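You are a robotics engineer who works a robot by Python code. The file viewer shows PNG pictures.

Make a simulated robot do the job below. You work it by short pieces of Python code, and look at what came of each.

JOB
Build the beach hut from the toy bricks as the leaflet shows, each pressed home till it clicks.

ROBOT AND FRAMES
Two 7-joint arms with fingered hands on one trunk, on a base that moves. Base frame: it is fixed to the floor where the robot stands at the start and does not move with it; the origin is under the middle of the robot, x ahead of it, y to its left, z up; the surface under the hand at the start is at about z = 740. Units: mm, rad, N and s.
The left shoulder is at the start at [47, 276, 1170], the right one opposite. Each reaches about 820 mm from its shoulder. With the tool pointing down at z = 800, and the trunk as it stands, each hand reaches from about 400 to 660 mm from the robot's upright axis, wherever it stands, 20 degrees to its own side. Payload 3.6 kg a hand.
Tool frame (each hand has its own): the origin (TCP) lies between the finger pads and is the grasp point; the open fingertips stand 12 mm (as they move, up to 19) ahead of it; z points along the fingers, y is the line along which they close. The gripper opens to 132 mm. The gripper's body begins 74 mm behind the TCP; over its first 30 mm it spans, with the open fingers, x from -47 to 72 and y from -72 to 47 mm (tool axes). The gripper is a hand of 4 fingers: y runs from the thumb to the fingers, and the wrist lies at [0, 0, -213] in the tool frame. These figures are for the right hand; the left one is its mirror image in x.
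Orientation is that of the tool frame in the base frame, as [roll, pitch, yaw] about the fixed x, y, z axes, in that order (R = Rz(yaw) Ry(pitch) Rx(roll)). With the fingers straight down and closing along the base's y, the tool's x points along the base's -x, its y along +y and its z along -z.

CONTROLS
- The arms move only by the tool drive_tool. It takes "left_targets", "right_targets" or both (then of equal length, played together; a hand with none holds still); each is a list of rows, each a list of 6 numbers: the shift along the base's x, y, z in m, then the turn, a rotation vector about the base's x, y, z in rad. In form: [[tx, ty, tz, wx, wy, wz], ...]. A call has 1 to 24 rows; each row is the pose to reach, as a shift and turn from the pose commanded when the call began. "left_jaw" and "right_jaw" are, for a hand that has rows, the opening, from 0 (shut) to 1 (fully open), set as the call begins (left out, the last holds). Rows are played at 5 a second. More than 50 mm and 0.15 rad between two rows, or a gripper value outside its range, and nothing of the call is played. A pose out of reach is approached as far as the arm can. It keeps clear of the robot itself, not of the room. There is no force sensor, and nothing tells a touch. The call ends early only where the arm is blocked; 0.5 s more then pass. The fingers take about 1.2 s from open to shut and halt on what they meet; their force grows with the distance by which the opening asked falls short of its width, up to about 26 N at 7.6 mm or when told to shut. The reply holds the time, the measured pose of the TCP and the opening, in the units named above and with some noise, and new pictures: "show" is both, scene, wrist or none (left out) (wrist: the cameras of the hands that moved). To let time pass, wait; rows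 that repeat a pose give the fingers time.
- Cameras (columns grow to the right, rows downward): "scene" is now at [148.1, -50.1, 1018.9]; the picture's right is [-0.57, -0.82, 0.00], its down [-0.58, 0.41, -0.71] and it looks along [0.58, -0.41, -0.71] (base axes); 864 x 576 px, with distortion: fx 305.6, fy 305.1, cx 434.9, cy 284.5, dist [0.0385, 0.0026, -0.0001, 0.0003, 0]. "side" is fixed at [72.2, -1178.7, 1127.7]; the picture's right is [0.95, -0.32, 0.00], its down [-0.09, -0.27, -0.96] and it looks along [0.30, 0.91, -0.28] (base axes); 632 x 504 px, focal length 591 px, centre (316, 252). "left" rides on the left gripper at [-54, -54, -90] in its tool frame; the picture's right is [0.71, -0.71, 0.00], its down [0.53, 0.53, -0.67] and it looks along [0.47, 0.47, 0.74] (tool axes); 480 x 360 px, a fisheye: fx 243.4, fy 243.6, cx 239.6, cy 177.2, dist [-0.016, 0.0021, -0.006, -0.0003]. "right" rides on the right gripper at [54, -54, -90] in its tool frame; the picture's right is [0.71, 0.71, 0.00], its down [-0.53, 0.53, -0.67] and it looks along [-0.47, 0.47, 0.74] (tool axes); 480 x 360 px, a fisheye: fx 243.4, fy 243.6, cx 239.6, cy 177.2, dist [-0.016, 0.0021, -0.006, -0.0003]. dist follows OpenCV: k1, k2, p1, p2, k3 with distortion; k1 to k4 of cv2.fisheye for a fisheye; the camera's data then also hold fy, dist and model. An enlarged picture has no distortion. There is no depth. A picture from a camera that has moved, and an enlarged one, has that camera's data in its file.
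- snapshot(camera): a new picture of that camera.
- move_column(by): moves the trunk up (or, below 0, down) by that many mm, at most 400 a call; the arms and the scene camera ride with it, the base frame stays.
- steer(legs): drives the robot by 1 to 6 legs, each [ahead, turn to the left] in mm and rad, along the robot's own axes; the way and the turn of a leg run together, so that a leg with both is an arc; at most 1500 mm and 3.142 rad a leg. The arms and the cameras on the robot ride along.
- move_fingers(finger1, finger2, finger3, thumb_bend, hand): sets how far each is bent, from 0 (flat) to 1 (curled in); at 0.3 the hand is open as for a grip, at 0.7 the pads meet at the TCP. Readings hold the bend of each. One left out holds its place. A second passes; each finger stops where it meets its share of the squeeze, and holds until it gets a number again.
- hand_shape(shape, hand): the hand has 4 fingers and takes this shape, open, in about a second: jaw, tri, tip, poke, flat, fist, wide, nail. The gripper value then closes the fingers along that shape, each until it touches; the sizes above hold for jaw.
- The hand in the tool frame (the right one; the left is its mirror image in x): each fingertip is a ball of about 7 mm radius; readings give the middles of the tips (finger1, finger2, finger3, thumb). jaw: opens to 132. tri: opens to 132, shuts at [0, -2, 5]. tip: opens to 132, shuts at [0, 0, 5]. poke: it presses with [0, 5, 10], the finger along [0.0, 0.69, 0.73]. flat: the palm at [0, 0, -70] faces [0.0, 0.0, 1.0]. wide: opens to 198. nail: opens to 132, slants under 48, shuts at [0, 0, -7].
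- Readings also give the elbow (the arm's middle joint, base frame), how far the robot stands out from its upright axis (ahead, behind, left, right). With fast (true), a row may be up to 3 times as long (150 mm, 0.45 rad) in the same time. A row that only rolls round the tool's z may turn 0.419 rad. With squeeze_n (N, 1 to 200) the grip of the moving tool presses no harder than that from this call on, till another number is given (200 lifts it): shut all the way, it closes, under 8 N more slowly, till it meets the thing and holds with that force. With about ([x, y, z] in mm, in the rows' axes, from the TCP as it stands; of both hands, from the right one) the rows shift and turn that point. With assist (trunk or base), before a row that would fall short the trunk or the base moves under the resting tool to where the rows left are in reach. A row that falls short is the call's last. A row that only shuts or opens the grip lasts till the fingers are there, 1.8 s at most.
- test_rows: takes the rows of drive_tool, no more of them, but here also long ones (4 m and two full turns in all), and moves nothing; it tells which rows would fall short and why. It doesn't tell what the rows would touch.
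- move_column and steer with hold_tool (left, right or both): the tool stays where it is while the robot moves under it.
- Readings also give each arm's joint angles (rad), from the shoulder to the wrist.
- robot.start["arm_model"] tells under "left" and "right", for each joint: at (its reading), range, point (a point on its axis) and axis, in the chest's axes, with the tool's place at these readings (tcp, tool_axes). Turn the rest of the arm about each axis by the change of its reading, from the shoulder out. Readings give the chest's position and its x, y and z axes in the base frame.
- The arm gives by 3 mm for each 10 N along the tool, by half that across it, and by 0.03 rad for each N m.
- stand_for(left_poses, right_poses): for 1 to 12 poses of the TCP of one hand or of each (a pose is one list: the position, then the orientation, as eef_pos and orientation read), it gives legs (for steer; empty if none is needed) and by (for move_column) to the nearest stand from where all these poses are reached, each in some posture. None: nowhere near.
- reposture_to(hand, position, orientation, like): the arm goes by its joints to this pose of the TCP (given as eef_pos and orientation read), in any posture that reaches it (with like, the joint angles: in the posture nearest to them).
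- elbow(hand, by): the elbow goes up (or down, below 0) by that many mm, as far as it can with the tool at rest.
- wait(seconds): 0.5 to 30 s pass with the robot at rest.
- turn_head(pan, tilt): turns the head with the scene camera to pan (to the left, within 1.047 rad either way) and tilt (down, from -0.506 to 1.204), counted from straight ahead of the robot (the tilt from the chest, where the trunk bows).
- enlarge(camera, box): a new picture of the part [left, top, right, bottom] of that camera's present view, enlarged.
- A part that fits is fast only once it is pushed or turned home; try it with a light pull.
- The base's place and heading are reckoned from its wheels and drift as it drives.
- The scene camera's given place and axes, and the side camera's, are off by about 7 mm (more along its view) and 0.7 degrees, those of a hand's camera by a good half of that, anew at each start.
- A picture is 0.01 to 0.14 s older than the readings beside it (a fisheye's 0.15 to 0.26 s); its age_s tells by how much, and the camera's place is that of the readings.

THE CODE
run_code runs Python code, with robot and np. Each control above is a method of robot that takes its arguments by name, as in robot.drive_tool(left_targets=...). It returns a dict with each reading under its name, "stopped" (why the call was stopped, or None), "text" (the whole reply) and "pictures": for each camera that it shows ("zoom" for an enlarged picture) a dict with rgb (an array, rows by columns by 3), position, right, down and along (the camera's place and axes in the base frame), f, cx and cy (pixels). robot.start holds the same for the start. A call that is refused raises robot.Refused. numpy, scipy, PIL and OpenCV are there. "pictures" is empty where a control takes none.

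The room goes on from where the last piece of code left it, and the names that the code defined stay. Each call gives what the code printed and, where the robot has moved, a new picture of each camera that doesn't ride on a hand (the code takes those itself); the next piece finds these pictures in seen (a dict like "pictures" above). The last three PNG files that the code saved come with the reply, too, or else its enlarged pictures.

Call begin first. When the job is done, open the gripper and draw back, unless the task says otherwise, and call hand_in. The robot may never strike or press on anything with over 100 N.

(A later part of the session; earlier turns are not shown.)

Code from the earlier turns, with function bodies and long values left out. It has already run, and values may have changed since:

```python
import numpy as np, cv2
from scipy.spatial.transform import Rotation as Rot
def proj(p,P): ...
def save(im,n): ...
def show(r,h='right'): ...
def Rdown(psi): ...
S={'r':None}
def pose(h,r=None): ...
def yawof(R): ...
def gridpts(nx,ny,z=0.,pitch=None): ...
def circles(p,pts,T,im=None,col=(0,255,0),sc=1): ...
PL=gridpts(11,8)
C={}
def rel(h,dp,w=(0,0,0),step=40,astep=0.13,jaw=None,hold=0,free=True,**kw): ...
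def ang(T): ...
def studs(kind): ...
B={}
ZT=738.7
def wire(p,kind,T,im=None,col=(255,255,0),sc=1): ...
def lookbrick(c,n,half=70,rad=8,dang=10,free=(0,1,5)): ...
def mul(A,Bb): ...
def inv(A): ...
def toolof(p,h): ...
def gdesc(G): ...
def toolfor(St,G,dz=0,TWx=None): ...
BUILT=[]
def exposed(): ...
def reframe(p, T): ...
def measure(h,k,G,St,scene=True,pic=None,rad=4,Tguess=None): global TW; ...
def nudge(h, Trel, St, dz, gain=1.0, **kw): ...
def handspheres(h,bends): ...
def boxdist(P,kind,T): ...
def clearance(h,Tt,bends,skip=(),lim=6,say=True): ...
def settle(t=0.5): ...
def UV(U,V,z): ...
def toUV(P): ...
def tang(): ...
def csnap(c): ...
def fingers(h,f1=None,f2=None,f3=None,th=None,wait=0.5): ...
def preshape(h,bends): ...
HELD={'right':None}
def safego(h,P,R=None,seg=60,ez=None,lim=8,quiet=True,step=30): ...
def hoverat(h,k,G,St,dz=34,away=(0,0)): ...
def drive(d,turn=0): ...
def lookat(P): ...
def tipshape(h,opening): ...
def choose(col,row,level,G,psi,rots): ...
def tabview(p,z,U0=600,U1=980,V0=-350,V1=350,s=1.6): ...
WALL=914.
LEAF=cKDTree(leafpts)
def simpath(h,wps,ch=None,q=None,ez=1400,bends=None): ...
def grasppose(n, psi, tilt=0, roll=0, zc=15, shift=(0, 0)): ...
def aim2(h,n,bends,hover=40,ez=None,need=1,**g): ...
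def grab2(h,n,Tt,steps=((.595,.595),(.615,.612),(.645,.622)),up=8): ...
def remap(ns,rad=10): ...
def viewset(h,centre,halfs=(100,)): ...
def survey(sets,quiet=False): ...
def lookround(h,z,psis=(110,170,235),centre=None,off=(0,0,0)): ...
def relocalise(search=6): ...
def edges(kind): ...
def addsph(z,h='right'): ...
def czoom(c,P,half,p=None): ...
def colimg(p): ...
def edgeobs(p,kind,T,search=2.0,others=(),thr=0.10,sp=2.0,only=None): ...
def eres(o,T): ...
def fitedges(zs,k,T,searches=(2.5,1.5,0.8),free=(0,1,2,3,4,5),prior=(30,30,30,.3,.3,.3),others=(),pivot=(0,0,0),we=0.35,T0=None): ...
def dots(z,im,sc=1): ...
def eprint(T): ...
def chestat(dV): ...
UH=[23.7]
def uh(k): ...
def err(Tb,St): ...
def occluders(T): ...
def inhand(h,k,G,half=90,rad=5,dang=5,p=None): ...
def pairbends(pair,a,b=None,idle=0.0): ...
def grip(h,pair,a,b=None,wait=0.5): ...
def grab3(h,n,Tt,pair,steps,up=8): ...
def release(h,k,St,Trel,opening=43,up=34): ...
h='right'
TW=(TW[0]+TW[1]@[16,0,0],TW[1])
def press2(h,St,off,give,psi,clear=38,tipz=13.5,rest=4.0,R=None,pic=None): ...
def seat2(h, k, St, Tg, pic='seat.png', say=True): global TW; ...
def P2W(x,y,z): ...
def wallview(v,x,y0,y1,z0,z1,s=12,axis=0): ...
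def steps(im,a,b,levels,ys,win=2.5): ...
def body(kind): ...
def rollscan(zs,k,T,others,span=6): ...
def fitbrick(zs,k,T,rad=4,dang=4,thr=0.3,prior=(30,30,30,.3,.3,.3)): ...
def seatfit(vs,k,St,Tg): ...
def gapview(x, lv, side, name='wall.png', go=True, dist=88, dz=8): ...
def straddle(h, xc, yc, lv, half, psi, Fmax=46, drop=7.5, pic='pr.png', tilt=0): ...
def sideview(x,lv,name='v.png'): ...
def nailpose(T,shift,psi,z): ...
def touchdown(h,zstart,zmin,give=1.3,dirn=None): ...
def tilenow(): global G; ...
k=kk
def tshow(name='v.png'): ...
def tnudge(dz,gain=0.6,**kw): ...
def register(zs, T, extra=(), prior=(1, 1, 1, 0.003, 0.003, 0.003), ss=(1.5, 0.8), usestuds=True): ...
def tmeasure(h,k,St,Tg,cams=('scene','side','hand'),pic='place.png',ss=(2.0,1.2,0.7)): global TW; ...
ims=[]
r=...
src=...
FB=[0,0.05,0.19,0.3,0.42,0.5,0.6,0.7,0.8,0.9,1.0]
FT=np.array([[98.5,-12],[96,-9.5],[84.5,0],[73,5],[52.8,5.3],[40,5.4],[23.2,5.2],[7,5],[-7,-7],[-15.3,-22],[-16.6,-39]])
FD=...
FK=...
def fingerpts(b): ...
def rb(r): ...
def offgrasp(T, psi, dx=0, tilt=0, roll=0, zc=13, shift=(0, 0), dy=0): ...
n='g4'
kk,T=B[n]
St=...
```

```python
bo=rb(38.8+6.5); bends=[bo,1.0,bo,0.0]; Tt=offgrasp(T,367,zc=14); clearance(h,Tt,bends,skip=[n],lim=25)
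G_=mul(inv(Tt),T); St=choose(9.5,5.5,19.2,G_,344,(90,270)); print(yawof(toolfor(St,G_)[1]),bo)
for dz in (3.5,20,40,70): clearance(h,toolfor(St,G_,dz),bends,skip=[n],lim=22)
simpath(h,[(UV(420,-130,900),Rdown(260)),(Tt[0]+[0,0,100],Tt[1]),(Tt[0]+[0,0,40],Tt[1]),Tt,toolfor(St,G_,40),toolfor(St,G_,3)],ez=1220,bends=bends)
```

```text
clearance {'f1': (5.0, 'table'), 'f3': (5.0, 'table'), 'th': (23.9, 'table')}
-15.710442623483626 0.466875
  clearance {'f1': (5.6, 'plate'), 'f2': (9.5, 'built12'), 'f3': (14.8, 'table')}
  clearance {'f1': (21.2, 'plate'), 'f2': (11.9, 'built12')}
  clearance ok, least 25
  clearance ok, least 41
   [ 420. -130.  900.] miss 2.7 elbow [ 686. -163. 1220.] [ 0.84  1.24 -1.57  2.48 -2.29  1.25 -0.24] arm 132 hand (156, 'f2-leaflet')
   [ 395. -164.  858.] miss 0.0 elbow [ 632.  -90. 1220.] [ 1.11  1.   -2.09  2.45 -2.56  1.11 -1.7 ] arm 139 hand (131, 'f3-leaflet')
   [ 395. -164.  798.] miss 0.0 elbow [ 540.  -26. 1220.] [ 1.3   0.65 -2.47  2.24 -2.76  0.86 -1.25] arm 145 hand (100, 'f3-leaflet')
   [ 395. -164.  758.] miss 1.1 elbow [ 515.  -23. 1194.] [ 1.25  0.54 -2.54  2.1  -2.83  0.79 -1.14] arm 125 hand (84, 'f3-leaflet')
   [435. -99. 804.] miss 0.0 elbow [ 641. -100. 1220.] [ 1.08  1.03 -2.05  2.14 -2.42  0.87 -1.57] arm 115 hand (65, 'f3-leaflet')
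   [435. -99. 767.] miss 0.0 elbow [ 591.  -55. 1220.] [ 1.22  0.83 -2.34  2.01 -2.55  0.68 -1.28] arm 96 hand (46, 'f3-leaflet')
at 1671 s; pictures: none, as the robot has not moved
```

```python
drive(-100); lookat(UV(420,-90,760)); relocalise()
src=r'''
def aim3(h,n,bends,hover=40,ez=None,need=1.5,**g):
    k,T=B[n]; Tt=offgrasp(T,**g)
    safego(h,Tt[0]+[0,0,hover],Tt[1],seg=35,step=18,ez=ez); settle()
    T2,z=lookbrick(h,n,half=80 if k[1]!='2' else 60,rad=8,dang=8)
    save(wire(z,k,T2,circles(z,studs(k),T2,sc=1.5),sc=1.5),'pick.png')
    if np.linalg.norm(T2[0]-T[0])<3: T2=((T2[0]+T[0])/2,T2[1])
    B[n]=(k,T2); Tt=offgrasp(T2,**g)
    res=clearance(h,Tt,bends,skip=[n],lim=10)
    if min(v[0] for v in res.values())<need: raise Exception('too tight')
    return Tt
def handclear(h,Tt,bends=None):
    bends=np.clip(S['r'][h+'_bend'] if bends is None else bends,0,1); m=(999,'')
    sp=handspheres(h,bends)
    if HELD.get(h):
        k,G=HELD[h]; q=gridpts(int(k[1]),2,-14.); sp.append(('brick',G[0]+q@G[1].T,np.full(len(q),12.)))
    for name,P,r in sp:
        W=Tt[0]+P@Tt[1].T
        m=min(m,(float((LEAF.query(W)[0]-r).min()),name+'-leaflet'),(float((WALL-toUV(W)[:,0]-r).min()),name+'-wall'))
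        if name!='brick' and W[:,2].min()<TW[0][2]+135 and np.linalg.norm(Tt[0][:2]-TW[0][:2])<260:
            q=(W-TW[0])@TW[1]
            m=min(m,(min(float((boxdist(q,a,b)-r).min()) for a,b in BUILT[6:16])+4,name+'-hut+4'))
    return (round(m[0]),m[1])
def hoverat(h,k,G,St,dz=34,away=(0,0)):
    Sa=(St[0]+[away[0],away[1],0],St[1]); Tt=toolfor(Sa,G,dz)
    safego(h,[*Tt[0][:2],max(C[h][0][2],Tt[0][2]+15)],Tt[1]); safego(h,Tt[0],Tt[1],step=15); settle()
    Trel,G=measure(h,k,G,St,pic='place.png',rad=6); print('  in hand',gdesc(G)); show(S['r'],h)
    clearance(h,toolfor(St,G,3),np.clip(S['r'][h+'_bend'],0,1),lim=10)
    return Trel,G
'''
open('lib32.py','w').write(src); exec(src)
s=open('lib21.py').read().replace("np.clip(S['r'][h+'_bend'],0,.7))[:5]","np.clip(S['r'][h+'_bend'],0,1))[:5]"); open('lib21.py','w').write(s); exec(s)
preshape(h,bends); show(S['r'],h)
g=dict(psi=367,zc=14); Tt=offgrasp(B[n][1],**g)
safego(h,UV(410,-160,895),Rdown(265)); safego(h,Tt[0]+[0,0,110],Tt[1])
Tt=aim3(h,n,bends,**g)
```

```text
base UV [ 131. -431.] heading 87.8
[ 420. -101.  914.] elbow [ 664. -234. 1226.] 154
  drift at plate [-0.2 -0.2  0. ] 0.01 41 0.04 z 749.7
base UV [ 131. -430.] heading 87.8
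fingers 94.9 [0.46, 0.99, 0.46, 0.0] [[47.5, 0.2, 4.4], [-0.4, -16.3, -36.3], [-45.4, 0.2, 4.7], [0.4, -98.3, -12.4]]
  at [ 410. -160.  895.] elbow z 1247.4 arm 158 hand (133, 'f1-leaflet') q [ 1.05  1.16 -1.66  2.28 -2.12  1.13 -0.42]
  at [ 395. -164.  868.] elbow z 1264.6 arm 169 hand (88, 'f1-hut+4') q [ 1.29  1.01 -2.02  2.22 -2.19  0.93 -2.  ]
  at [ 395. -164.  798.] elbow z 1213.3 arm 143 hand (79, 'f2-hut+4') q [ 1.14  0.9  -2.03  2.02 -2.29  0.86 -2.  ]
g4 score 0.74 8 [ 312.32 -297.42  762.4 ] [0.   0.   7.76] err 0.07
  clearance {'f1': (5.0, 'table'), 'f3': (5.0, 'table')}
at 1691 s; pictures: scene, side, pick.png
```

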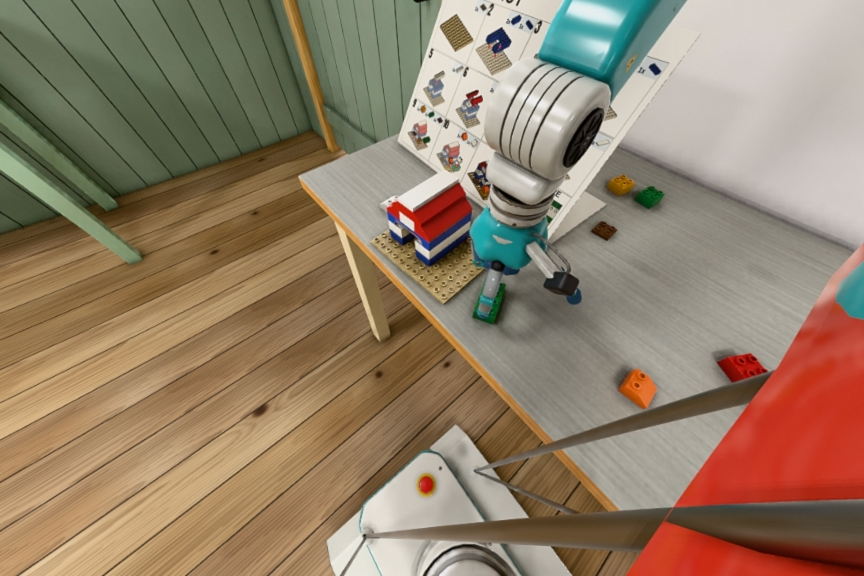

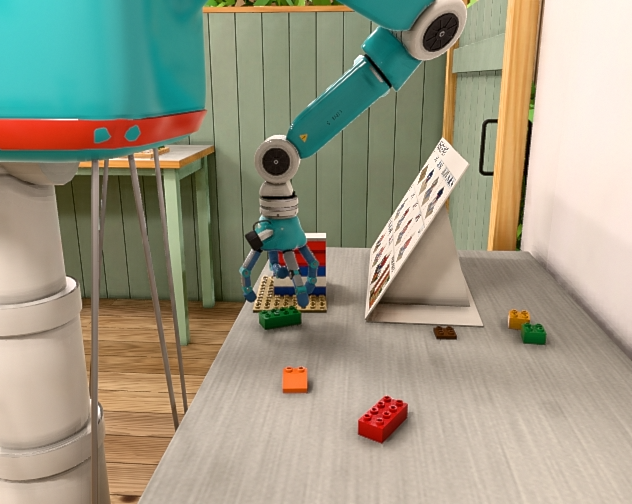

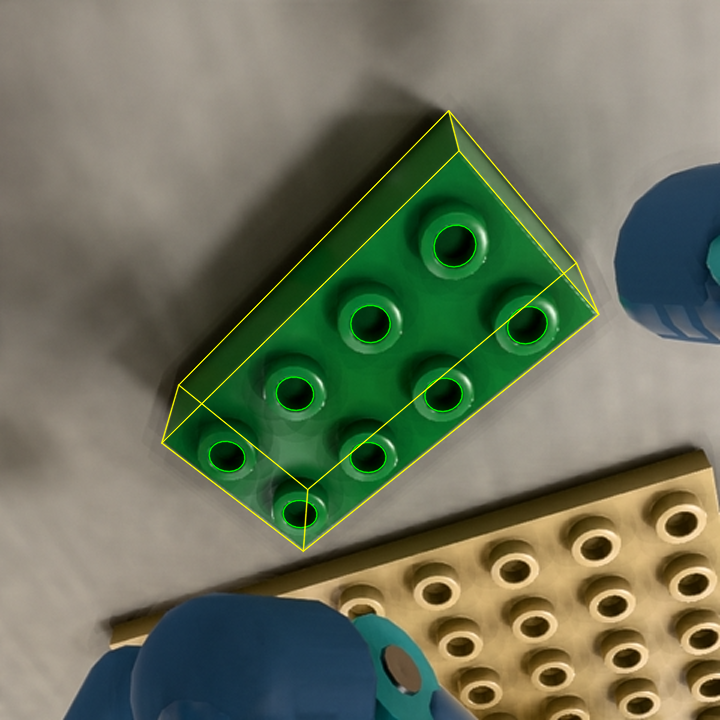

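```python
k,G=grab3(h,n,Tt,'x',steps=[(rb(r_),rb(r_)) for r_ in (42.5,38,34.6)])
assert np.abs(gdesc(G)[2]).max()<4
St=choose(9.5,5.5,19.2,G,344,(90,270))
safego(h,C[h][0]+[0,0,45],step=12)
Trel,G=hoverat(h,k,G,St,dz=30)
```

```text
before (array([-0.69, -0.37, -4.27]), 'tilt', array([ 0.27, -0.35]), 'yaw -179.91') 5 0.02
fingers 90.9 [0.52, 1.0, 0.52, 0.0] [[36.5, 0.0, 5.4], [0.1, -17.5, -38.6], [-36.6, -0.1, 4.9], [0.4, -98.3, -12.4]]
  in hand (array([ 0.22, -0.4 , -4.17]), 'tilt', array([-0.06, -0.31]), 'yaw 179.99') 5 0.01 level [ 0.06 -0.14  7.71]
  at [ 394. -164.  811.] elbow z 1223.8 arm 152 hand (75, 'f2-hut+4') q [ 1.17  0.92 -2.03  2.06 -2.28  0.87 -1.98]
  at [435. -99. 811.] elbow z 1239.5 arm 118 hand (32, 'f2-hut+4') q [ 1.17  0.98 -1.95  1.86 -2.02  0.8  -1.94]
  at [435. -99. 795.] elbow z 1223.9 arm 111 hand (21, 'f2-hut+4') q [ 1.14  0.95 -1.96  1.81 -2.04  0.78 -1.94]
  off [-0.08  0.88 29.83] deg [0.61 0.47 0.2 ] | hand 16/0.03 scene 34/0.04 brick [5, 5] 0.11
  in hand (array([-0.22,  0.39, -2.81]), 'tilt', array([-0.78, -0.46]), 'yaw 179.87')
fingers 90.9 [0.52, 1.0, 0.52, 0.0] [[36.5, 0.0, 5.4], [0.1, -17.5, -38.6], [-36.6, -0.1, 4.9], [0.4, -98.3, -12.4]]
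  clearance {'f1': (5.5, 'plate'), 'f2': (9.3, 'built12'), 'f3': (9.2, 'plate')}
at 1704 s; pictures: scene, side, pick.png, place.png
```

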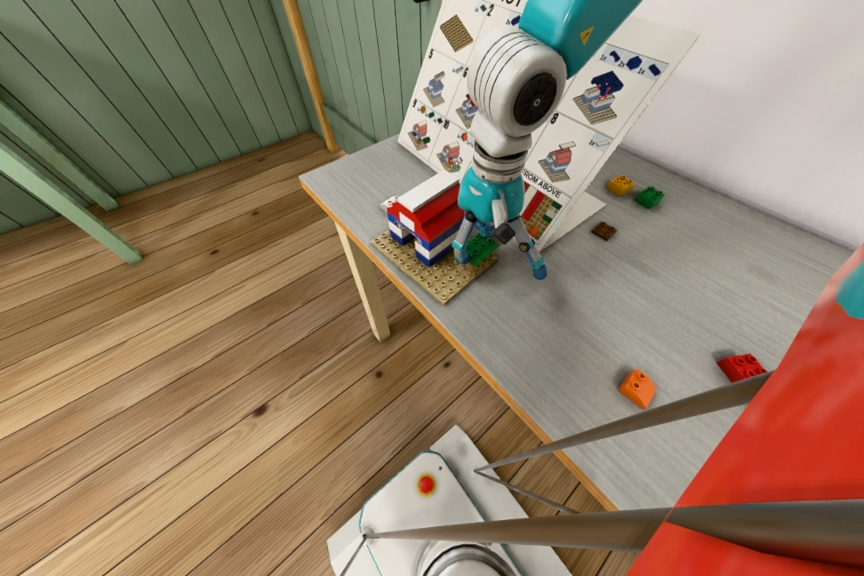

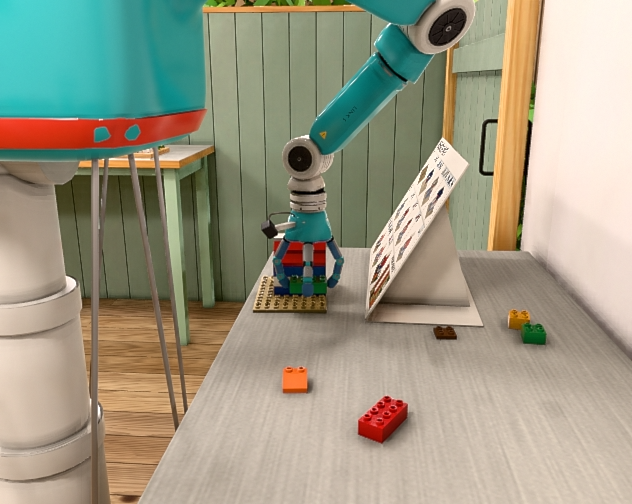

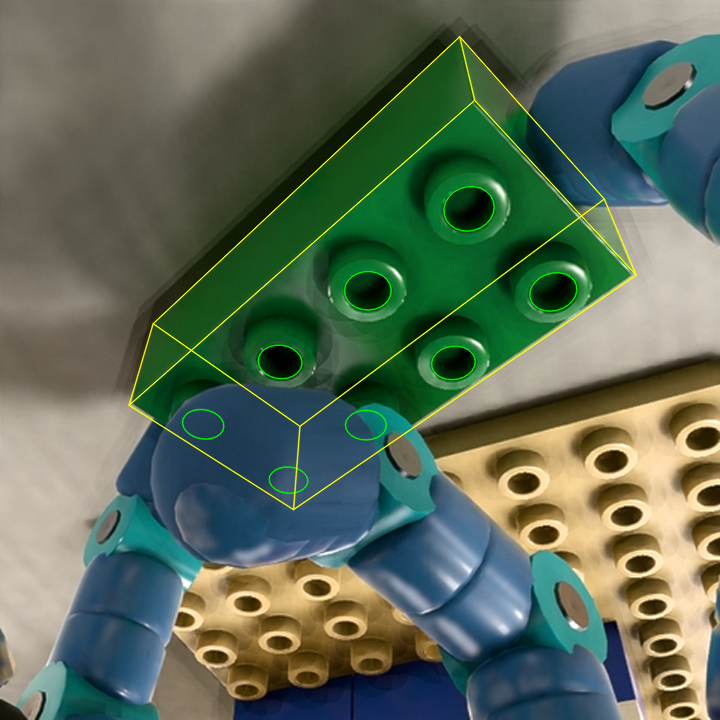

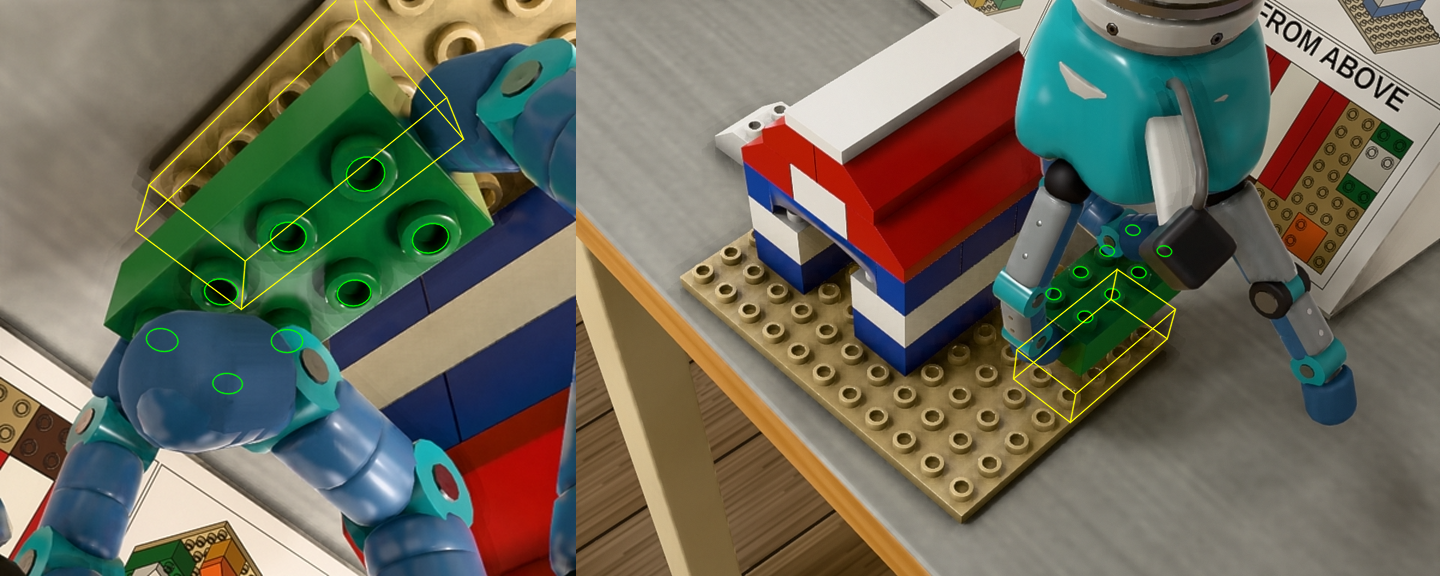

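```python
src=r'''
def nud(h,Trel,St,dz,gain=0.7,away=(0,0),**kw):
    Sa=(St[0]+[away[0],away[1],0],St[1]); d,w=err(Trel,Sa); u=np.array([0,0,-UH[0]])
    Rm=Rot.from_rotvec(np.radians(w)*gain).as_matrix()@St[1]
    nudge(h,(Sa[0]+u+np.r_[d[:2]*gain,d[2]]-Rm@u,Rm),Sa,dz,**kw)
    return (Sa[0]+[0,0,max(dz,3.6)],St[1])
def setdown2(h,k,St,Trel,heights=(14,9,6.6),cams=('scene','side','hand'),final=2.9):
    for dz in heights:
        Trel=tmeasure(h,k,St,nud(h,Trel,St,dz,1.0 if dz>12 else 0.7),cams=cams,ss=(3,2,1.2,.7),pic=None); d,w=err(Trel,St)
        if abs(d[2]-dz)>2.5 or np.abs(w).max()>2.5: print('not as expected'); return Trel,False
    Trel=tmeasure(h,k,St,nud(h,Trel,St,final,0.6,free=False,step=3),cams=cams)
    for i in range(3):
        d,w=err(Trel,St)
        if np.abs(d[:2]).max()<0.5 and d[2]<4.15 and np.abs(w).max()<2.5: return Trel,True
        if np.abs(d[:2]).max()>2.5 or np.abs(w).max()>4: break
        if np.abs(d[:2]).max()<0.9 and i==0: Tg=nud(h,Trel,St,max(d[2]-1.3,2.5),1.0,free=False,step=3)
        else:
            rel(h,[0,0,3.5],step=3,free=False); settle(); Trel=tmeasure(h,k,St,(Trel[0]+[0,0,2.5],Trel[1]),cams=cams,ss=(3,2,1.2,.7),pic=None)
            Tg=nud(h,Trel,St,final,0.8,free=False,step=3)
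        Trel=tmeasure(h,k,St,Tg,cams=cams)
    d,w=err(Trel,St)
    return Trel,bool(np.abs(d[:2]).max()<0.5 and d[2]<4.15 and np.abs(w).max()<2.5)
'''
open('lib33.py','w').write(src); exec(src)
Trel=tmeasure(h,k,St,Trel); eprint(Trel)
Trel,ok=setdown2(h,k,St,Trel); print(ok); eprint(Trel)
```

```text
off [ 0.4   0.91 29.47] deg [ 0.15 -0.34  0.08] |  scene 34+529/0.14 side 0+133/0.08 hand 24+207/0.04 part [6, 5, 5, 75, 68, 84] 0.15
    scene {0: (30, 0.48), 2: (6, -0.2), 3: (22, 0.2), 4: (4, -0.12), 6: (4, -0.54), 7: (8, -0.51), 11: (1, -0.52)}
    side {0: (18, -0.08), 2: (4, -0.08), 3: (17, -0.03), 6: (6, 0.04), 7: (8, -0.13), 10: (7, 0.01), 11: (8, -0.02)}
    right {0: (30, -0.07), 2: (9, 0.02), 3: (30, -0.21), 4: (3, 0.21), 5: (4, 0.32), 11: (8, -0.01)}
  off [-1.46 -1.29 14.93] deg [-0.18  0.57  0.26] |  scene 30+525/0.14 side 0+94/0.06 hand 21+174/0.04 part [5, 6, 5, 68, 66, 85] 0.09
  off [-0.54 -0.47  8.73] deg [ 0.07  0.25 -0.3 ] |  scene 30+533/0.13 side 0+117/0.09 hand 25+181/0.09 part [5, 6, 5, 66, 70, 86] 0.13
  off [-0.03 -0.24  6.36] deg [ 0.11 -0.02  0.11] |  scene 29+533/0.13 side 0+118/0.10 hand 25+167/0.11 part [5, 7, 5, 68, 68, 85] 0.10
  off [1.1  0.15 3.59] deg [-0.08 -1.05 -0.08] |  scene 29+534/0.13 side 0+122/0.07 hand 28+165/0.10 part [5, 4, 5, 68, 70, 86] 0.14
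  off [1.87 0.89 5.13] deg [ 0.41 -3.84 -0.08] |  scene 30+534/0.14 side 0+116/0.06 hand 30+171/0.10 part [5, 3, 5, 65, 65, 78] 0.16
  off [ 1.86 -1.8   4.84] deg [-0.85 -3.7   0.04] |  scene 29+554/0.13 side 0+121/0.09 hand 29+153/0.07 part [3, 3, 3, 76, 60, 78] 0.19
  off [-2.02 -1.58  8.4 ] deg [-1.16  4.67  0.12] |  scene 29+553/0.13 side 0+118/0.11 hand 23+170/0.07 part [5, 8, 5, 74, 66, 86] 0.08
  off [1.1  0.06 3.39] deg [ 0.26 -2.26  0.04] |  scene 29+531/0.13 side 0+127/0.05 hand 32+166/0.10 part [4, 3, 5, 64, 68, 85] 0.11
  off [-0.48  2.03  4.9 ] deg [-0.29  0.44  1.16] |  scene 30+532/0.13 side 0+119/0.08 hand 26+159/0.09 part [5, 7, 0, 67, 72, 83] 0.20
  off [ 1.53 -1.99  4.98] deg [ 1.39 -1.51 -0.32] |  scene 28+525/0.14 side 0+119/0.04 hand 29+154/0.08 part [4, 4, 5, 65, 56, 86] 0.23
False
    scene {0: (26, -0.36), 2: (6, -0.32), 3: (17, -0.1), 4: (4, 0.01), 6: (4, -0.57), 7: (8, -0.38)}
    side {0: (18, 0.12), 2: (4, 0.32), 3: (18, -0.35), 6: (8, 0.11), 7: (8, 0.36)}
    right {0: (30, -0.01), 2: (10, 0.33), 3: (30, 0.01), 4: (4, 0.63), 5: (4, -0.41), 11: (8, -0.74)}
at 1716 s; pictures: scene, side, place.png
```

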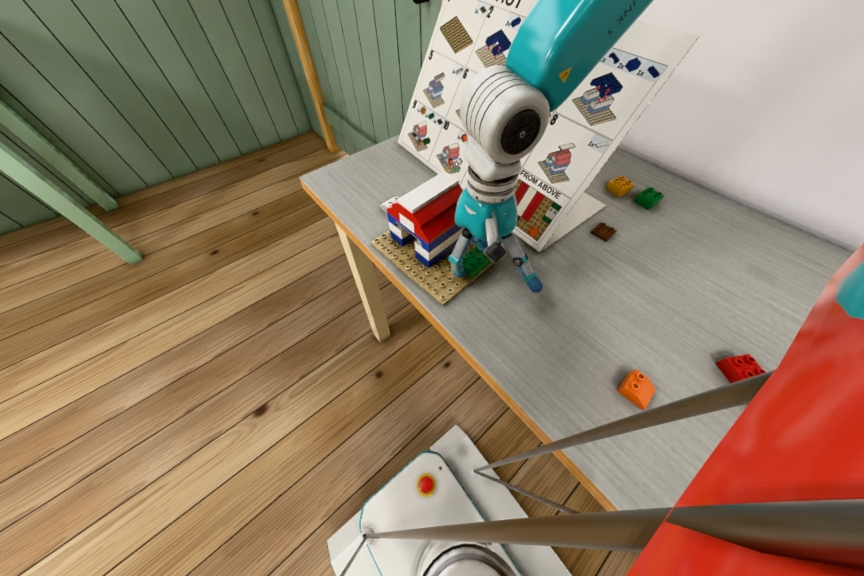

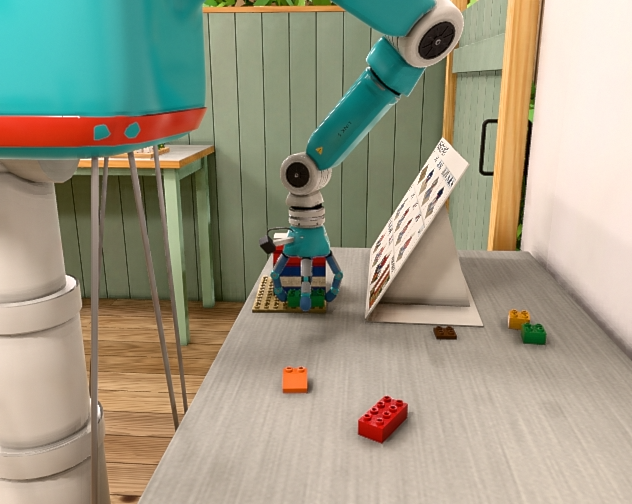

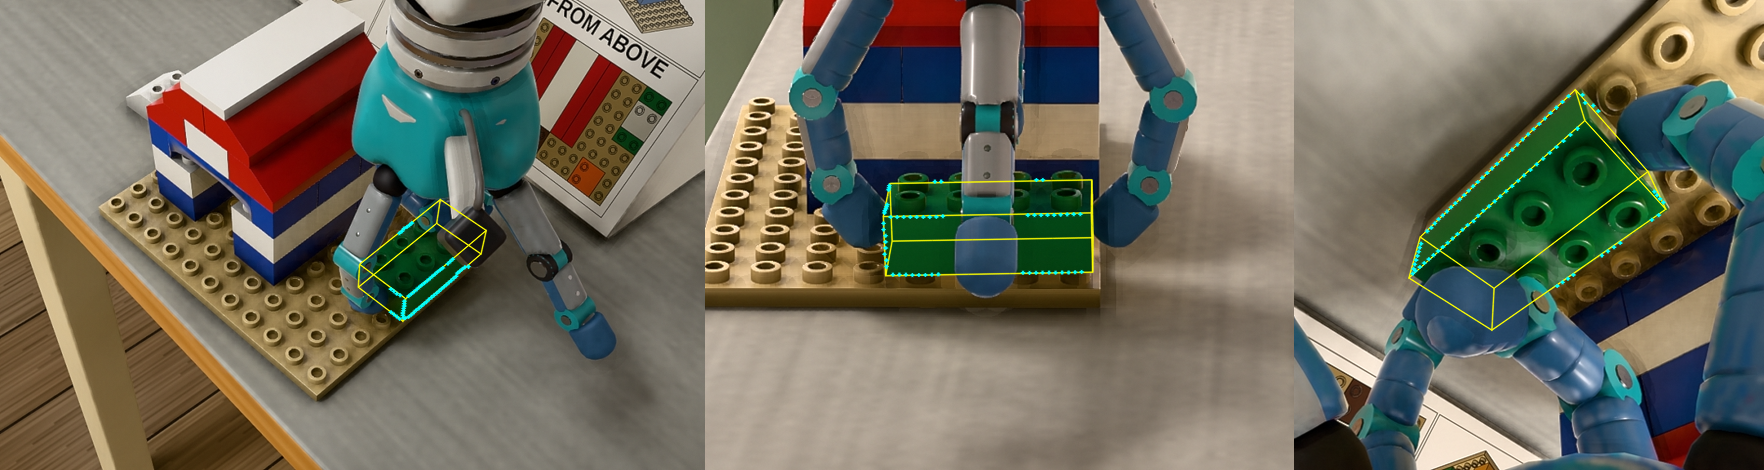

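```python
rel(h,[0,0,5],step=3,free=False); settle(); print(toUV(TW[0]).round(1),ang(TW)-tang()); show(S['r'],h)
s=open('lib21.py').read().replace("for z in zs] if k[0]!='t' else []","for z in zs if z.get('cam')!='side'] if k[0]!='t' else []"); open('lib21.py','w').write(s); exec(s)
G2,z,Tb,nn,e=inhand(h,k,G,rad=4); print(gdesc(G2),nn,e.max())
T1,G1=measure(h,k,G2,St,pic='m1.png'); print(gdesc(G1))
T2=tmeasure(h,k,St,T1); eprint(T2)
print(C[h][1][:,2],pose(h)[1][:,2])
```

```text
[396.4 -30.  749.5] -85.49406620083298
fingers 95.1 [0.52, 1.0, 0.52, 0.16] [[37.2, -0.2, 5.5], [0.1, -17.5, -38.6], [-35.9, -0.5, 3.4], [0.1, -102.4, -15.5]]
(array([ 3.28, -1.07, -6.37]), 'tilt', array([-4.88, -0.14]), 'yaw 179.41') 5 0.04234701284332498
  off [ 2.76 -6.91 14.67] deg [-1.83  1.24 -0.37] | hand 14/0.04 scene 29/0.03 brick [5, 4] 0.35
(array([ 4.55, -3.08, -9.26]), 'tilt', array([-2.76,  2.53]), 'yaw 179.03')
  off [ 3.42 -8.02 12.34] deg [-5.38 -3.62  1.28] |  scene 29+531/0.14 side 0+95/0.06 hand 25+170/0.08 part [2, 5, 47, 41, 98] 0.25
    scene {0: (6, 0.74), 2: (5, 0.78), 3: (19, -0.27), 4: (4, -0.59), 6: (5, -0.53), 7: (8, -0.5)}
    side {0: (9, 0.13), 2: (3, 0.3), 3: (16, -0.25), 10: (13, 0.27)}
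    right {0: (30, -0.12), 2: (7, 0.46), 3: (30, 0.08), 4: (4, 0.09), 6: (11, 0.17), 7: (8, -0.22), 11: (8, -0.64)}
[-0.00025704 -0.0237128  -0.99971878] [ 0.00092813 -0.024892   -0.99968972]
at 1718 s; pictures: scene, side, m1.png, place.png
```

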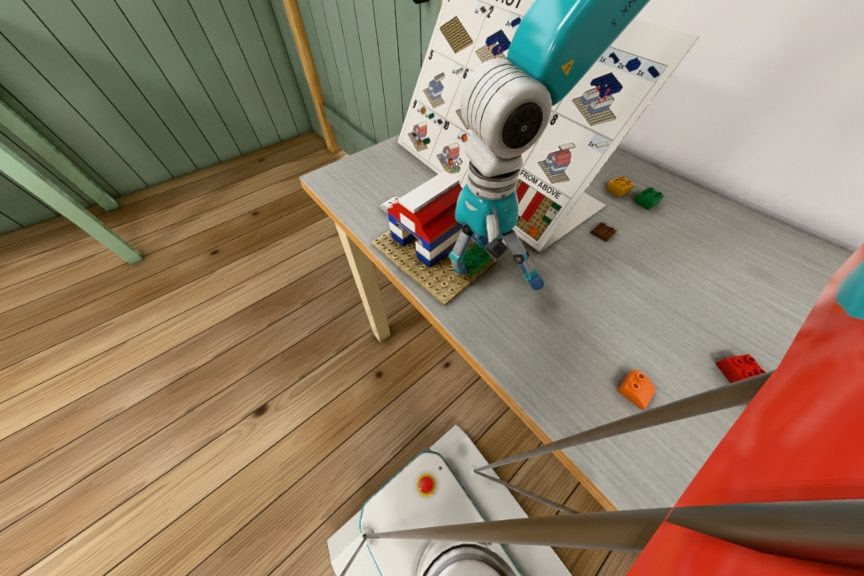

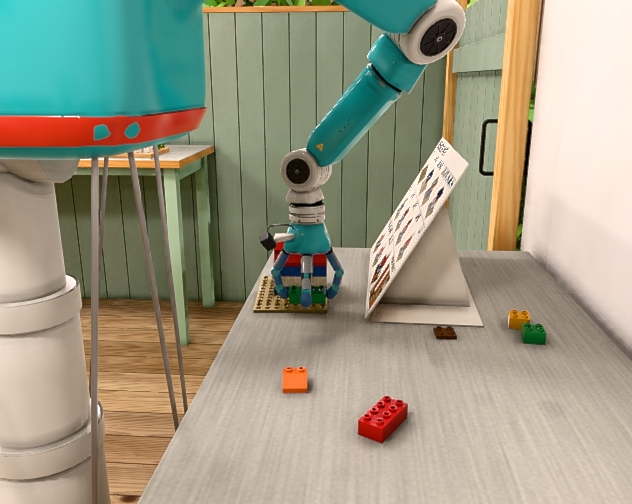

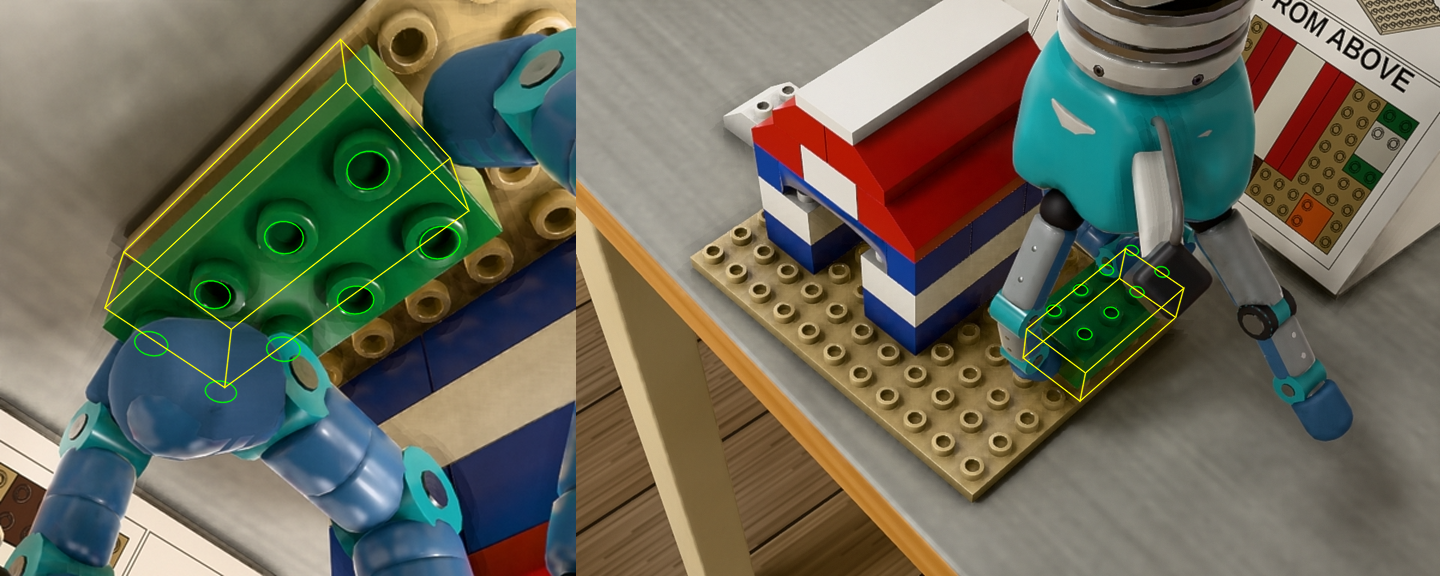

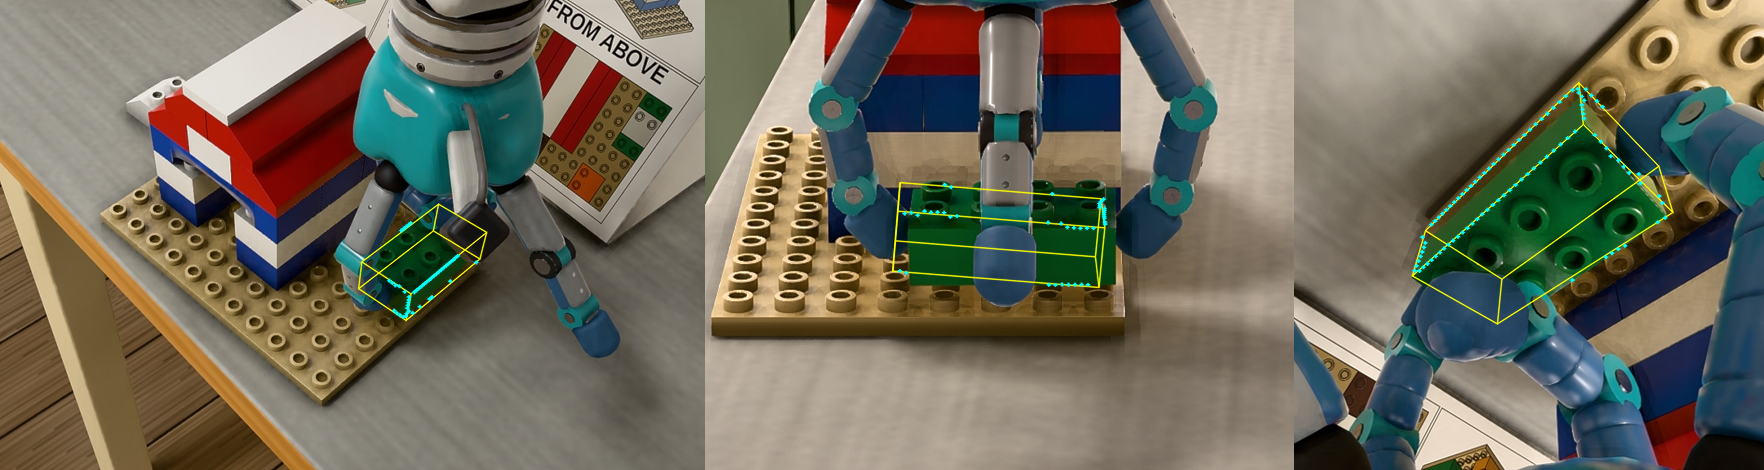

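```python
s=open('lib30.py').read()
s=s.replace("    T,n,e=fitedges(vs,k,Tg,searches=ss,others=list(BUILT) if k[0]!='t' else (),prior=(10,10,10,.05,.05,.05)); d,w=err(T,St)\n",
"""    best=(-1,); VS[:]=vs
    for Ti in [Tg]+list(starts):
        T,n,e=fitedges(vs,k,Ti,searches=ss,others=list(BUILT) if k[0]!='t' else (),prior=(10,10,10,.1,.1,.1))
        sc=sum((o['w']*np.exp(-eres(o,T)**2/(2*0.25**2))).sum() for o in EO)
        if sc>best[0]: best=(sc,T,n,e,list(EO))
    sc,T,n,e=best[:4]; EO[:]=best[4]; info+=' score %d'%sc; d,w=err(T,St)
""").replace("ss=(2.0,1.2,0.7)):\n    global TW","ss=(2.0,1.2,0.7),starts=()):\n    global TW")+"\nVS=[]\n"
s+=r'''
def around(T,rolls=(-4,4),dzs=(-2,2),dxy=2):
    o=[(T[0],T[1]@Rot.from_euler('x',a,degrees=True).as_matrix()) for a in rolls]+[(T[0]+[0,0,d],T[1]) for d in dzs]
    return o+[(T[0]+np.array(v)*dxy,T[1]) for v in ((1,0,0),(-1,0,0),(0,1,0),(0,-1,0))]
def fromhand(h,G): return mul(inv(TW),mul(pose(h),G))
'''
open('lib30.py','w').write(s); exec(s)
G0=(np.array([0.5,-0.4,-4.5]),G[1]); Tg=fromhand(h,G0); print(err(Tg,St))
Trel=tmeasure(h,k,St,Tg,ss=(3,2,1.2,.7),starts=around(Tg)); eprint(Trel); print(gdesc(mul(inv(pose(h)),mul(TW,Trel))))
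```

```text
(array([ 2.03584129, -1.71148501,  8.83199535]), array([ 0.90958632, -0.58240222, -1.05497834]))
  off [-0.24 -2.12 10.91] deg [ 0.96  3.21 -0.69] |  scene 29+531/0.14 side 0+116/0.06 hand 25+165/0.07 score 114 part [4, 0, 67, 57, 87] 0.16
    scene {0: (27, 0.22), 2: (6, -0.44), 3: (18, 0.01), 4: (3, -0.21), 6: (5, -0.34), 7: (8, 0.13)}
    side {0: (18, 0.2), 2: (4, 0.15), 3: (18, 0.04), 6: (9, 0.12), 7: (8, 0.41)}
    right {0: (30, 0.02), 2: (11, -0.33), 3: (30, -0.01), 4: (3, -0.18), 5: (5, 0.05), 11: (8, -0.91)}
(array([ 1.06,  0.1 , -6.56]), 'tilt', array([-4.57, -0.46]), 'yaw 179.56')
at 1718 s; pictures: place.png
```

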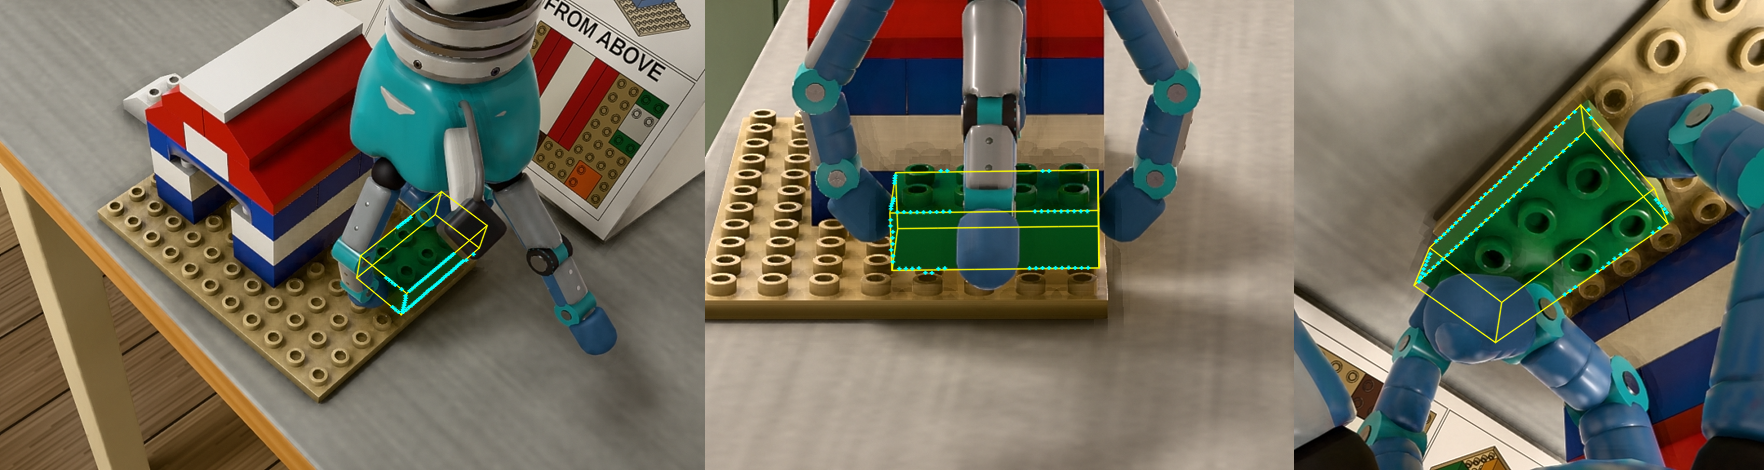

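```python
v=VS[2]; I=(np.zeros(3),np.eye(3))
im=circles(v,exposed(),I,col=(255,0,255),sc=2); im=circles(v,studs(k),Trel,im,sc=2); im=wire(v,k,Trel,im,sc=2)
for a,b in BUILT[:10]: 
    if b[0][0]>-10: im=wire(v,a,b,im,col=(0,255,255),sc=2)
v=VS[1]; im2=wire(v,k,Trel,circles(v,PL[PL[:,0]>40],I,col=(255,0,255),sc=1.5),sc=1.5)
save(im,'a.png'); save(im2,'b.png')
z=czoom(h,mul(TW,Trel)[0],90); Th=mul(toolof(z,h),mul(inv(pose(h)),mul(TW,Trel)))
T3,nn,e=fitedges([z],k,Th,searches=(3,2,1.2,.7)); print(nn,np.median(e),gdesc(mul(inv(toolof(z,h)),T3))); eprint(T3)
save(dots(z,wire(z,k,T3,circles(z,studs(k),T3,sc=2),sc=2),2),'c.png')
```

```text
[5, 88] 0.038667800372862146 (array([ 3.04, -0.74, -5.86]), 'tilt', array([-4.73, -0.03]), 'yaw 179.37')
    right {0: (30, 0.01), 2: (12, -0.24), 3: (30, 0.02), 4: (4, 0.06), 5: (4, -0.05), 11: (8, -0.07)}
at 1718 s; pictures: a.png, b.png, c.png
```

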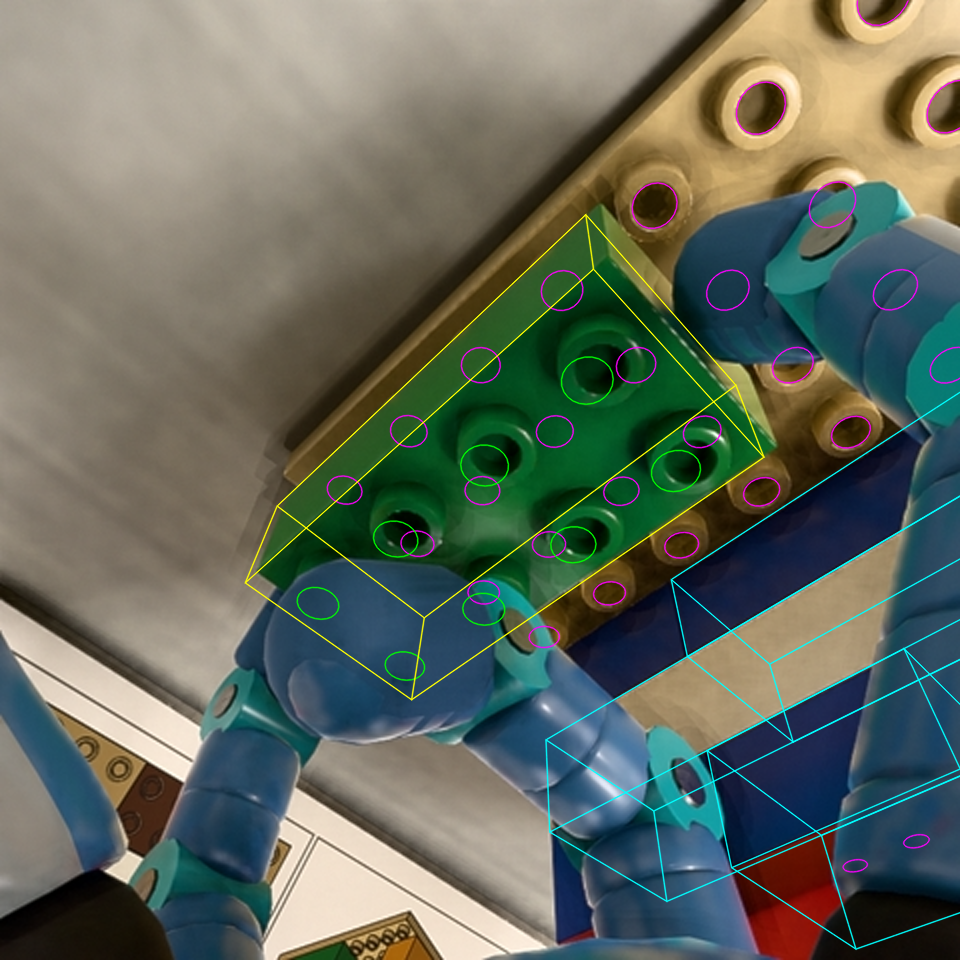

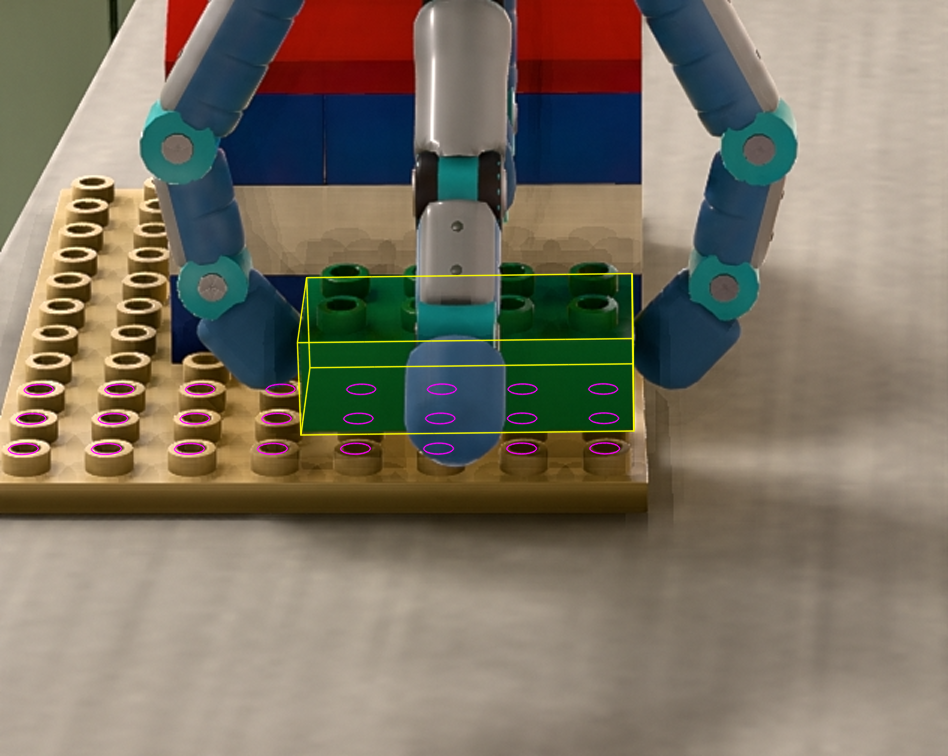

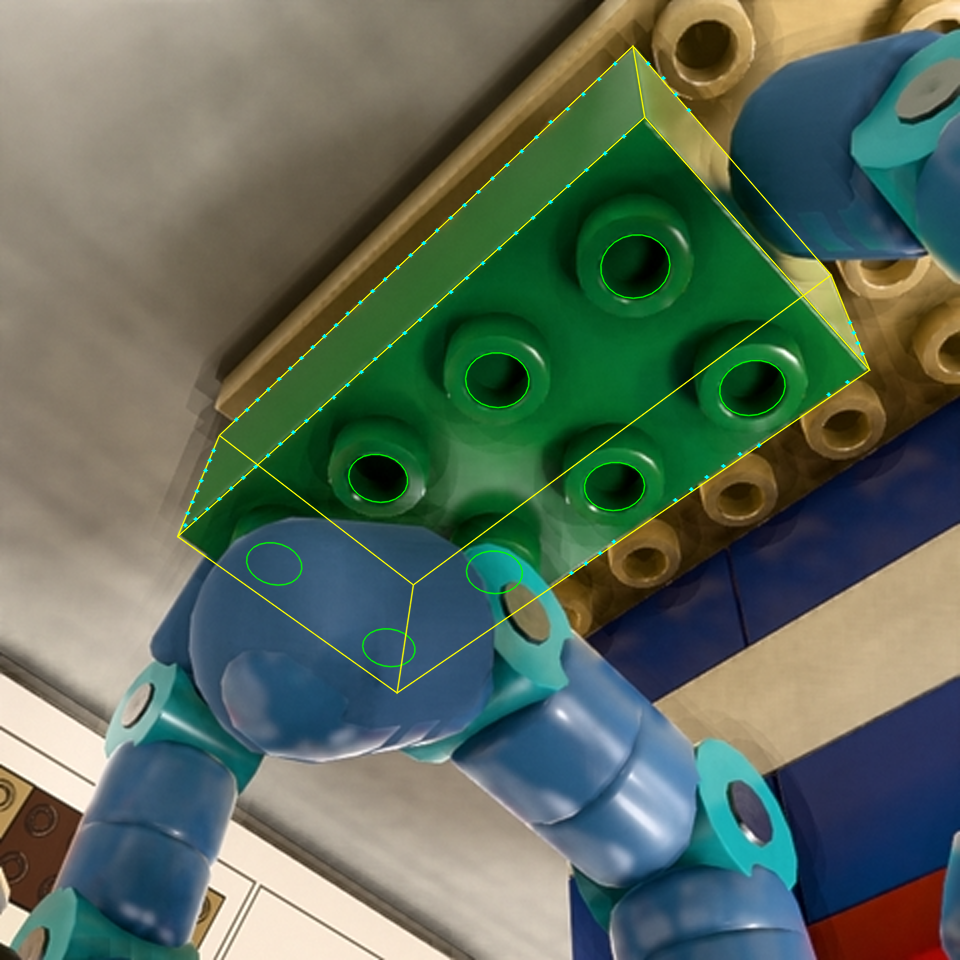

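```python
Gh=mul(inv(toolof(z,h)),T3)
for i in range(6):
    r=settle(0.5+0.13*i); z=czoom(h,mul(pose(h),Gh)[0],90)
    T3,nn,e=fitedges([z],k,mul(toolof(z,h),Gh),searches=(3.5,2,1.2,.7)); Gh=mul(inv(toolof(z,h)),T3)
    zs_=czoom('side',T3[0]-[0,0,15],42); T4,n4,e4=fitedges([reframe(zs_,TW)],k,Trel,searches=(3.5,2,1),free=(1,2,3))
    print(r['time_s'],gdesc(Gh)[0],gdesc(Gh)[2],nn,'side y,z',err(T4,St)[0][1:].round(2),r['right_bend'],r['right_fingertips'][0],r['right_fingertips'][2],r['right_fingertips'][3],pose(h)[0])
```

```text
1718.3 [ 1.08 -1.9  -6.21] [1.1  7.79] [3, 107] side y,z [-0.44  8.06] [0.52, 1.0, 0.51, 0.16] [35.1, 0.6, 6.8] [-37.5, 0.4, 6.7] [0.1, -102.4, -15.5] [ 373.3 -253.1  772.9]
1718.9 [-0.66 -0.98 -2.95] [0.71 1.  ] [5, 99] side y,z [-0.51  8.01] [0.52, 1.0, 0.51, 0.16] [35.1, 0.6, 6.8] [-37.5, 0.4, 6.7] [0.1, -102.4, -15.5] [ 373.3 -253.2  772.9]
1719.7 [-0.43 -1.44 -4.22] [0.29 0.95] [5, 103] side y,z [-0.54  8.  ] [0.52, 1.0, 0.51, 0.16] [35.1, 0.6, 6.8] [-37.5, 0.4, 6.7] [0.1, -102.4, -15.5] [ 373.3 -253.2  772.9]
1720.6 [-0.51 -1.34 -3.94] [0.5  0.96] [5, 101] side y,z [-0.52  8.  ] [0.52, 1.0, 0.51, 0.16] [35.1, 0.6, 6.8] [-37.5, 0.4, 6.7] [0.1, -102.4, -15.5] [ 373.3 -253.2  772.9]
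1721.6 [-0.79 -0.8  -2.4 ] [0.76 1.07] [5, 100] side y,z [-0.54  7.98] [0.52, 1.0, 0.51, 0.16] [35.1, 0.6, 6.8] [-37.5, 0.4, 6.7] [0.1, -102.4, -15.5] [ 373.3 -253.2  772.9]
1722.7 [-0.45 -1.42 -4.17] [0.33 1.03] [5, 103] side y,z [-0.51  8.  ] [0.52, 1.0, 0.51, 0.16] [35.1, 0.6, 6.8] [-37.5, 0.4, 6.7] [0.1, -102.4, -15.5] [ 373.3 -253.2  772.9]
at 1723 s; pictures: scene, side, 3291_zoom.png, 3294_zoom.png, 3296_zoom.png
```

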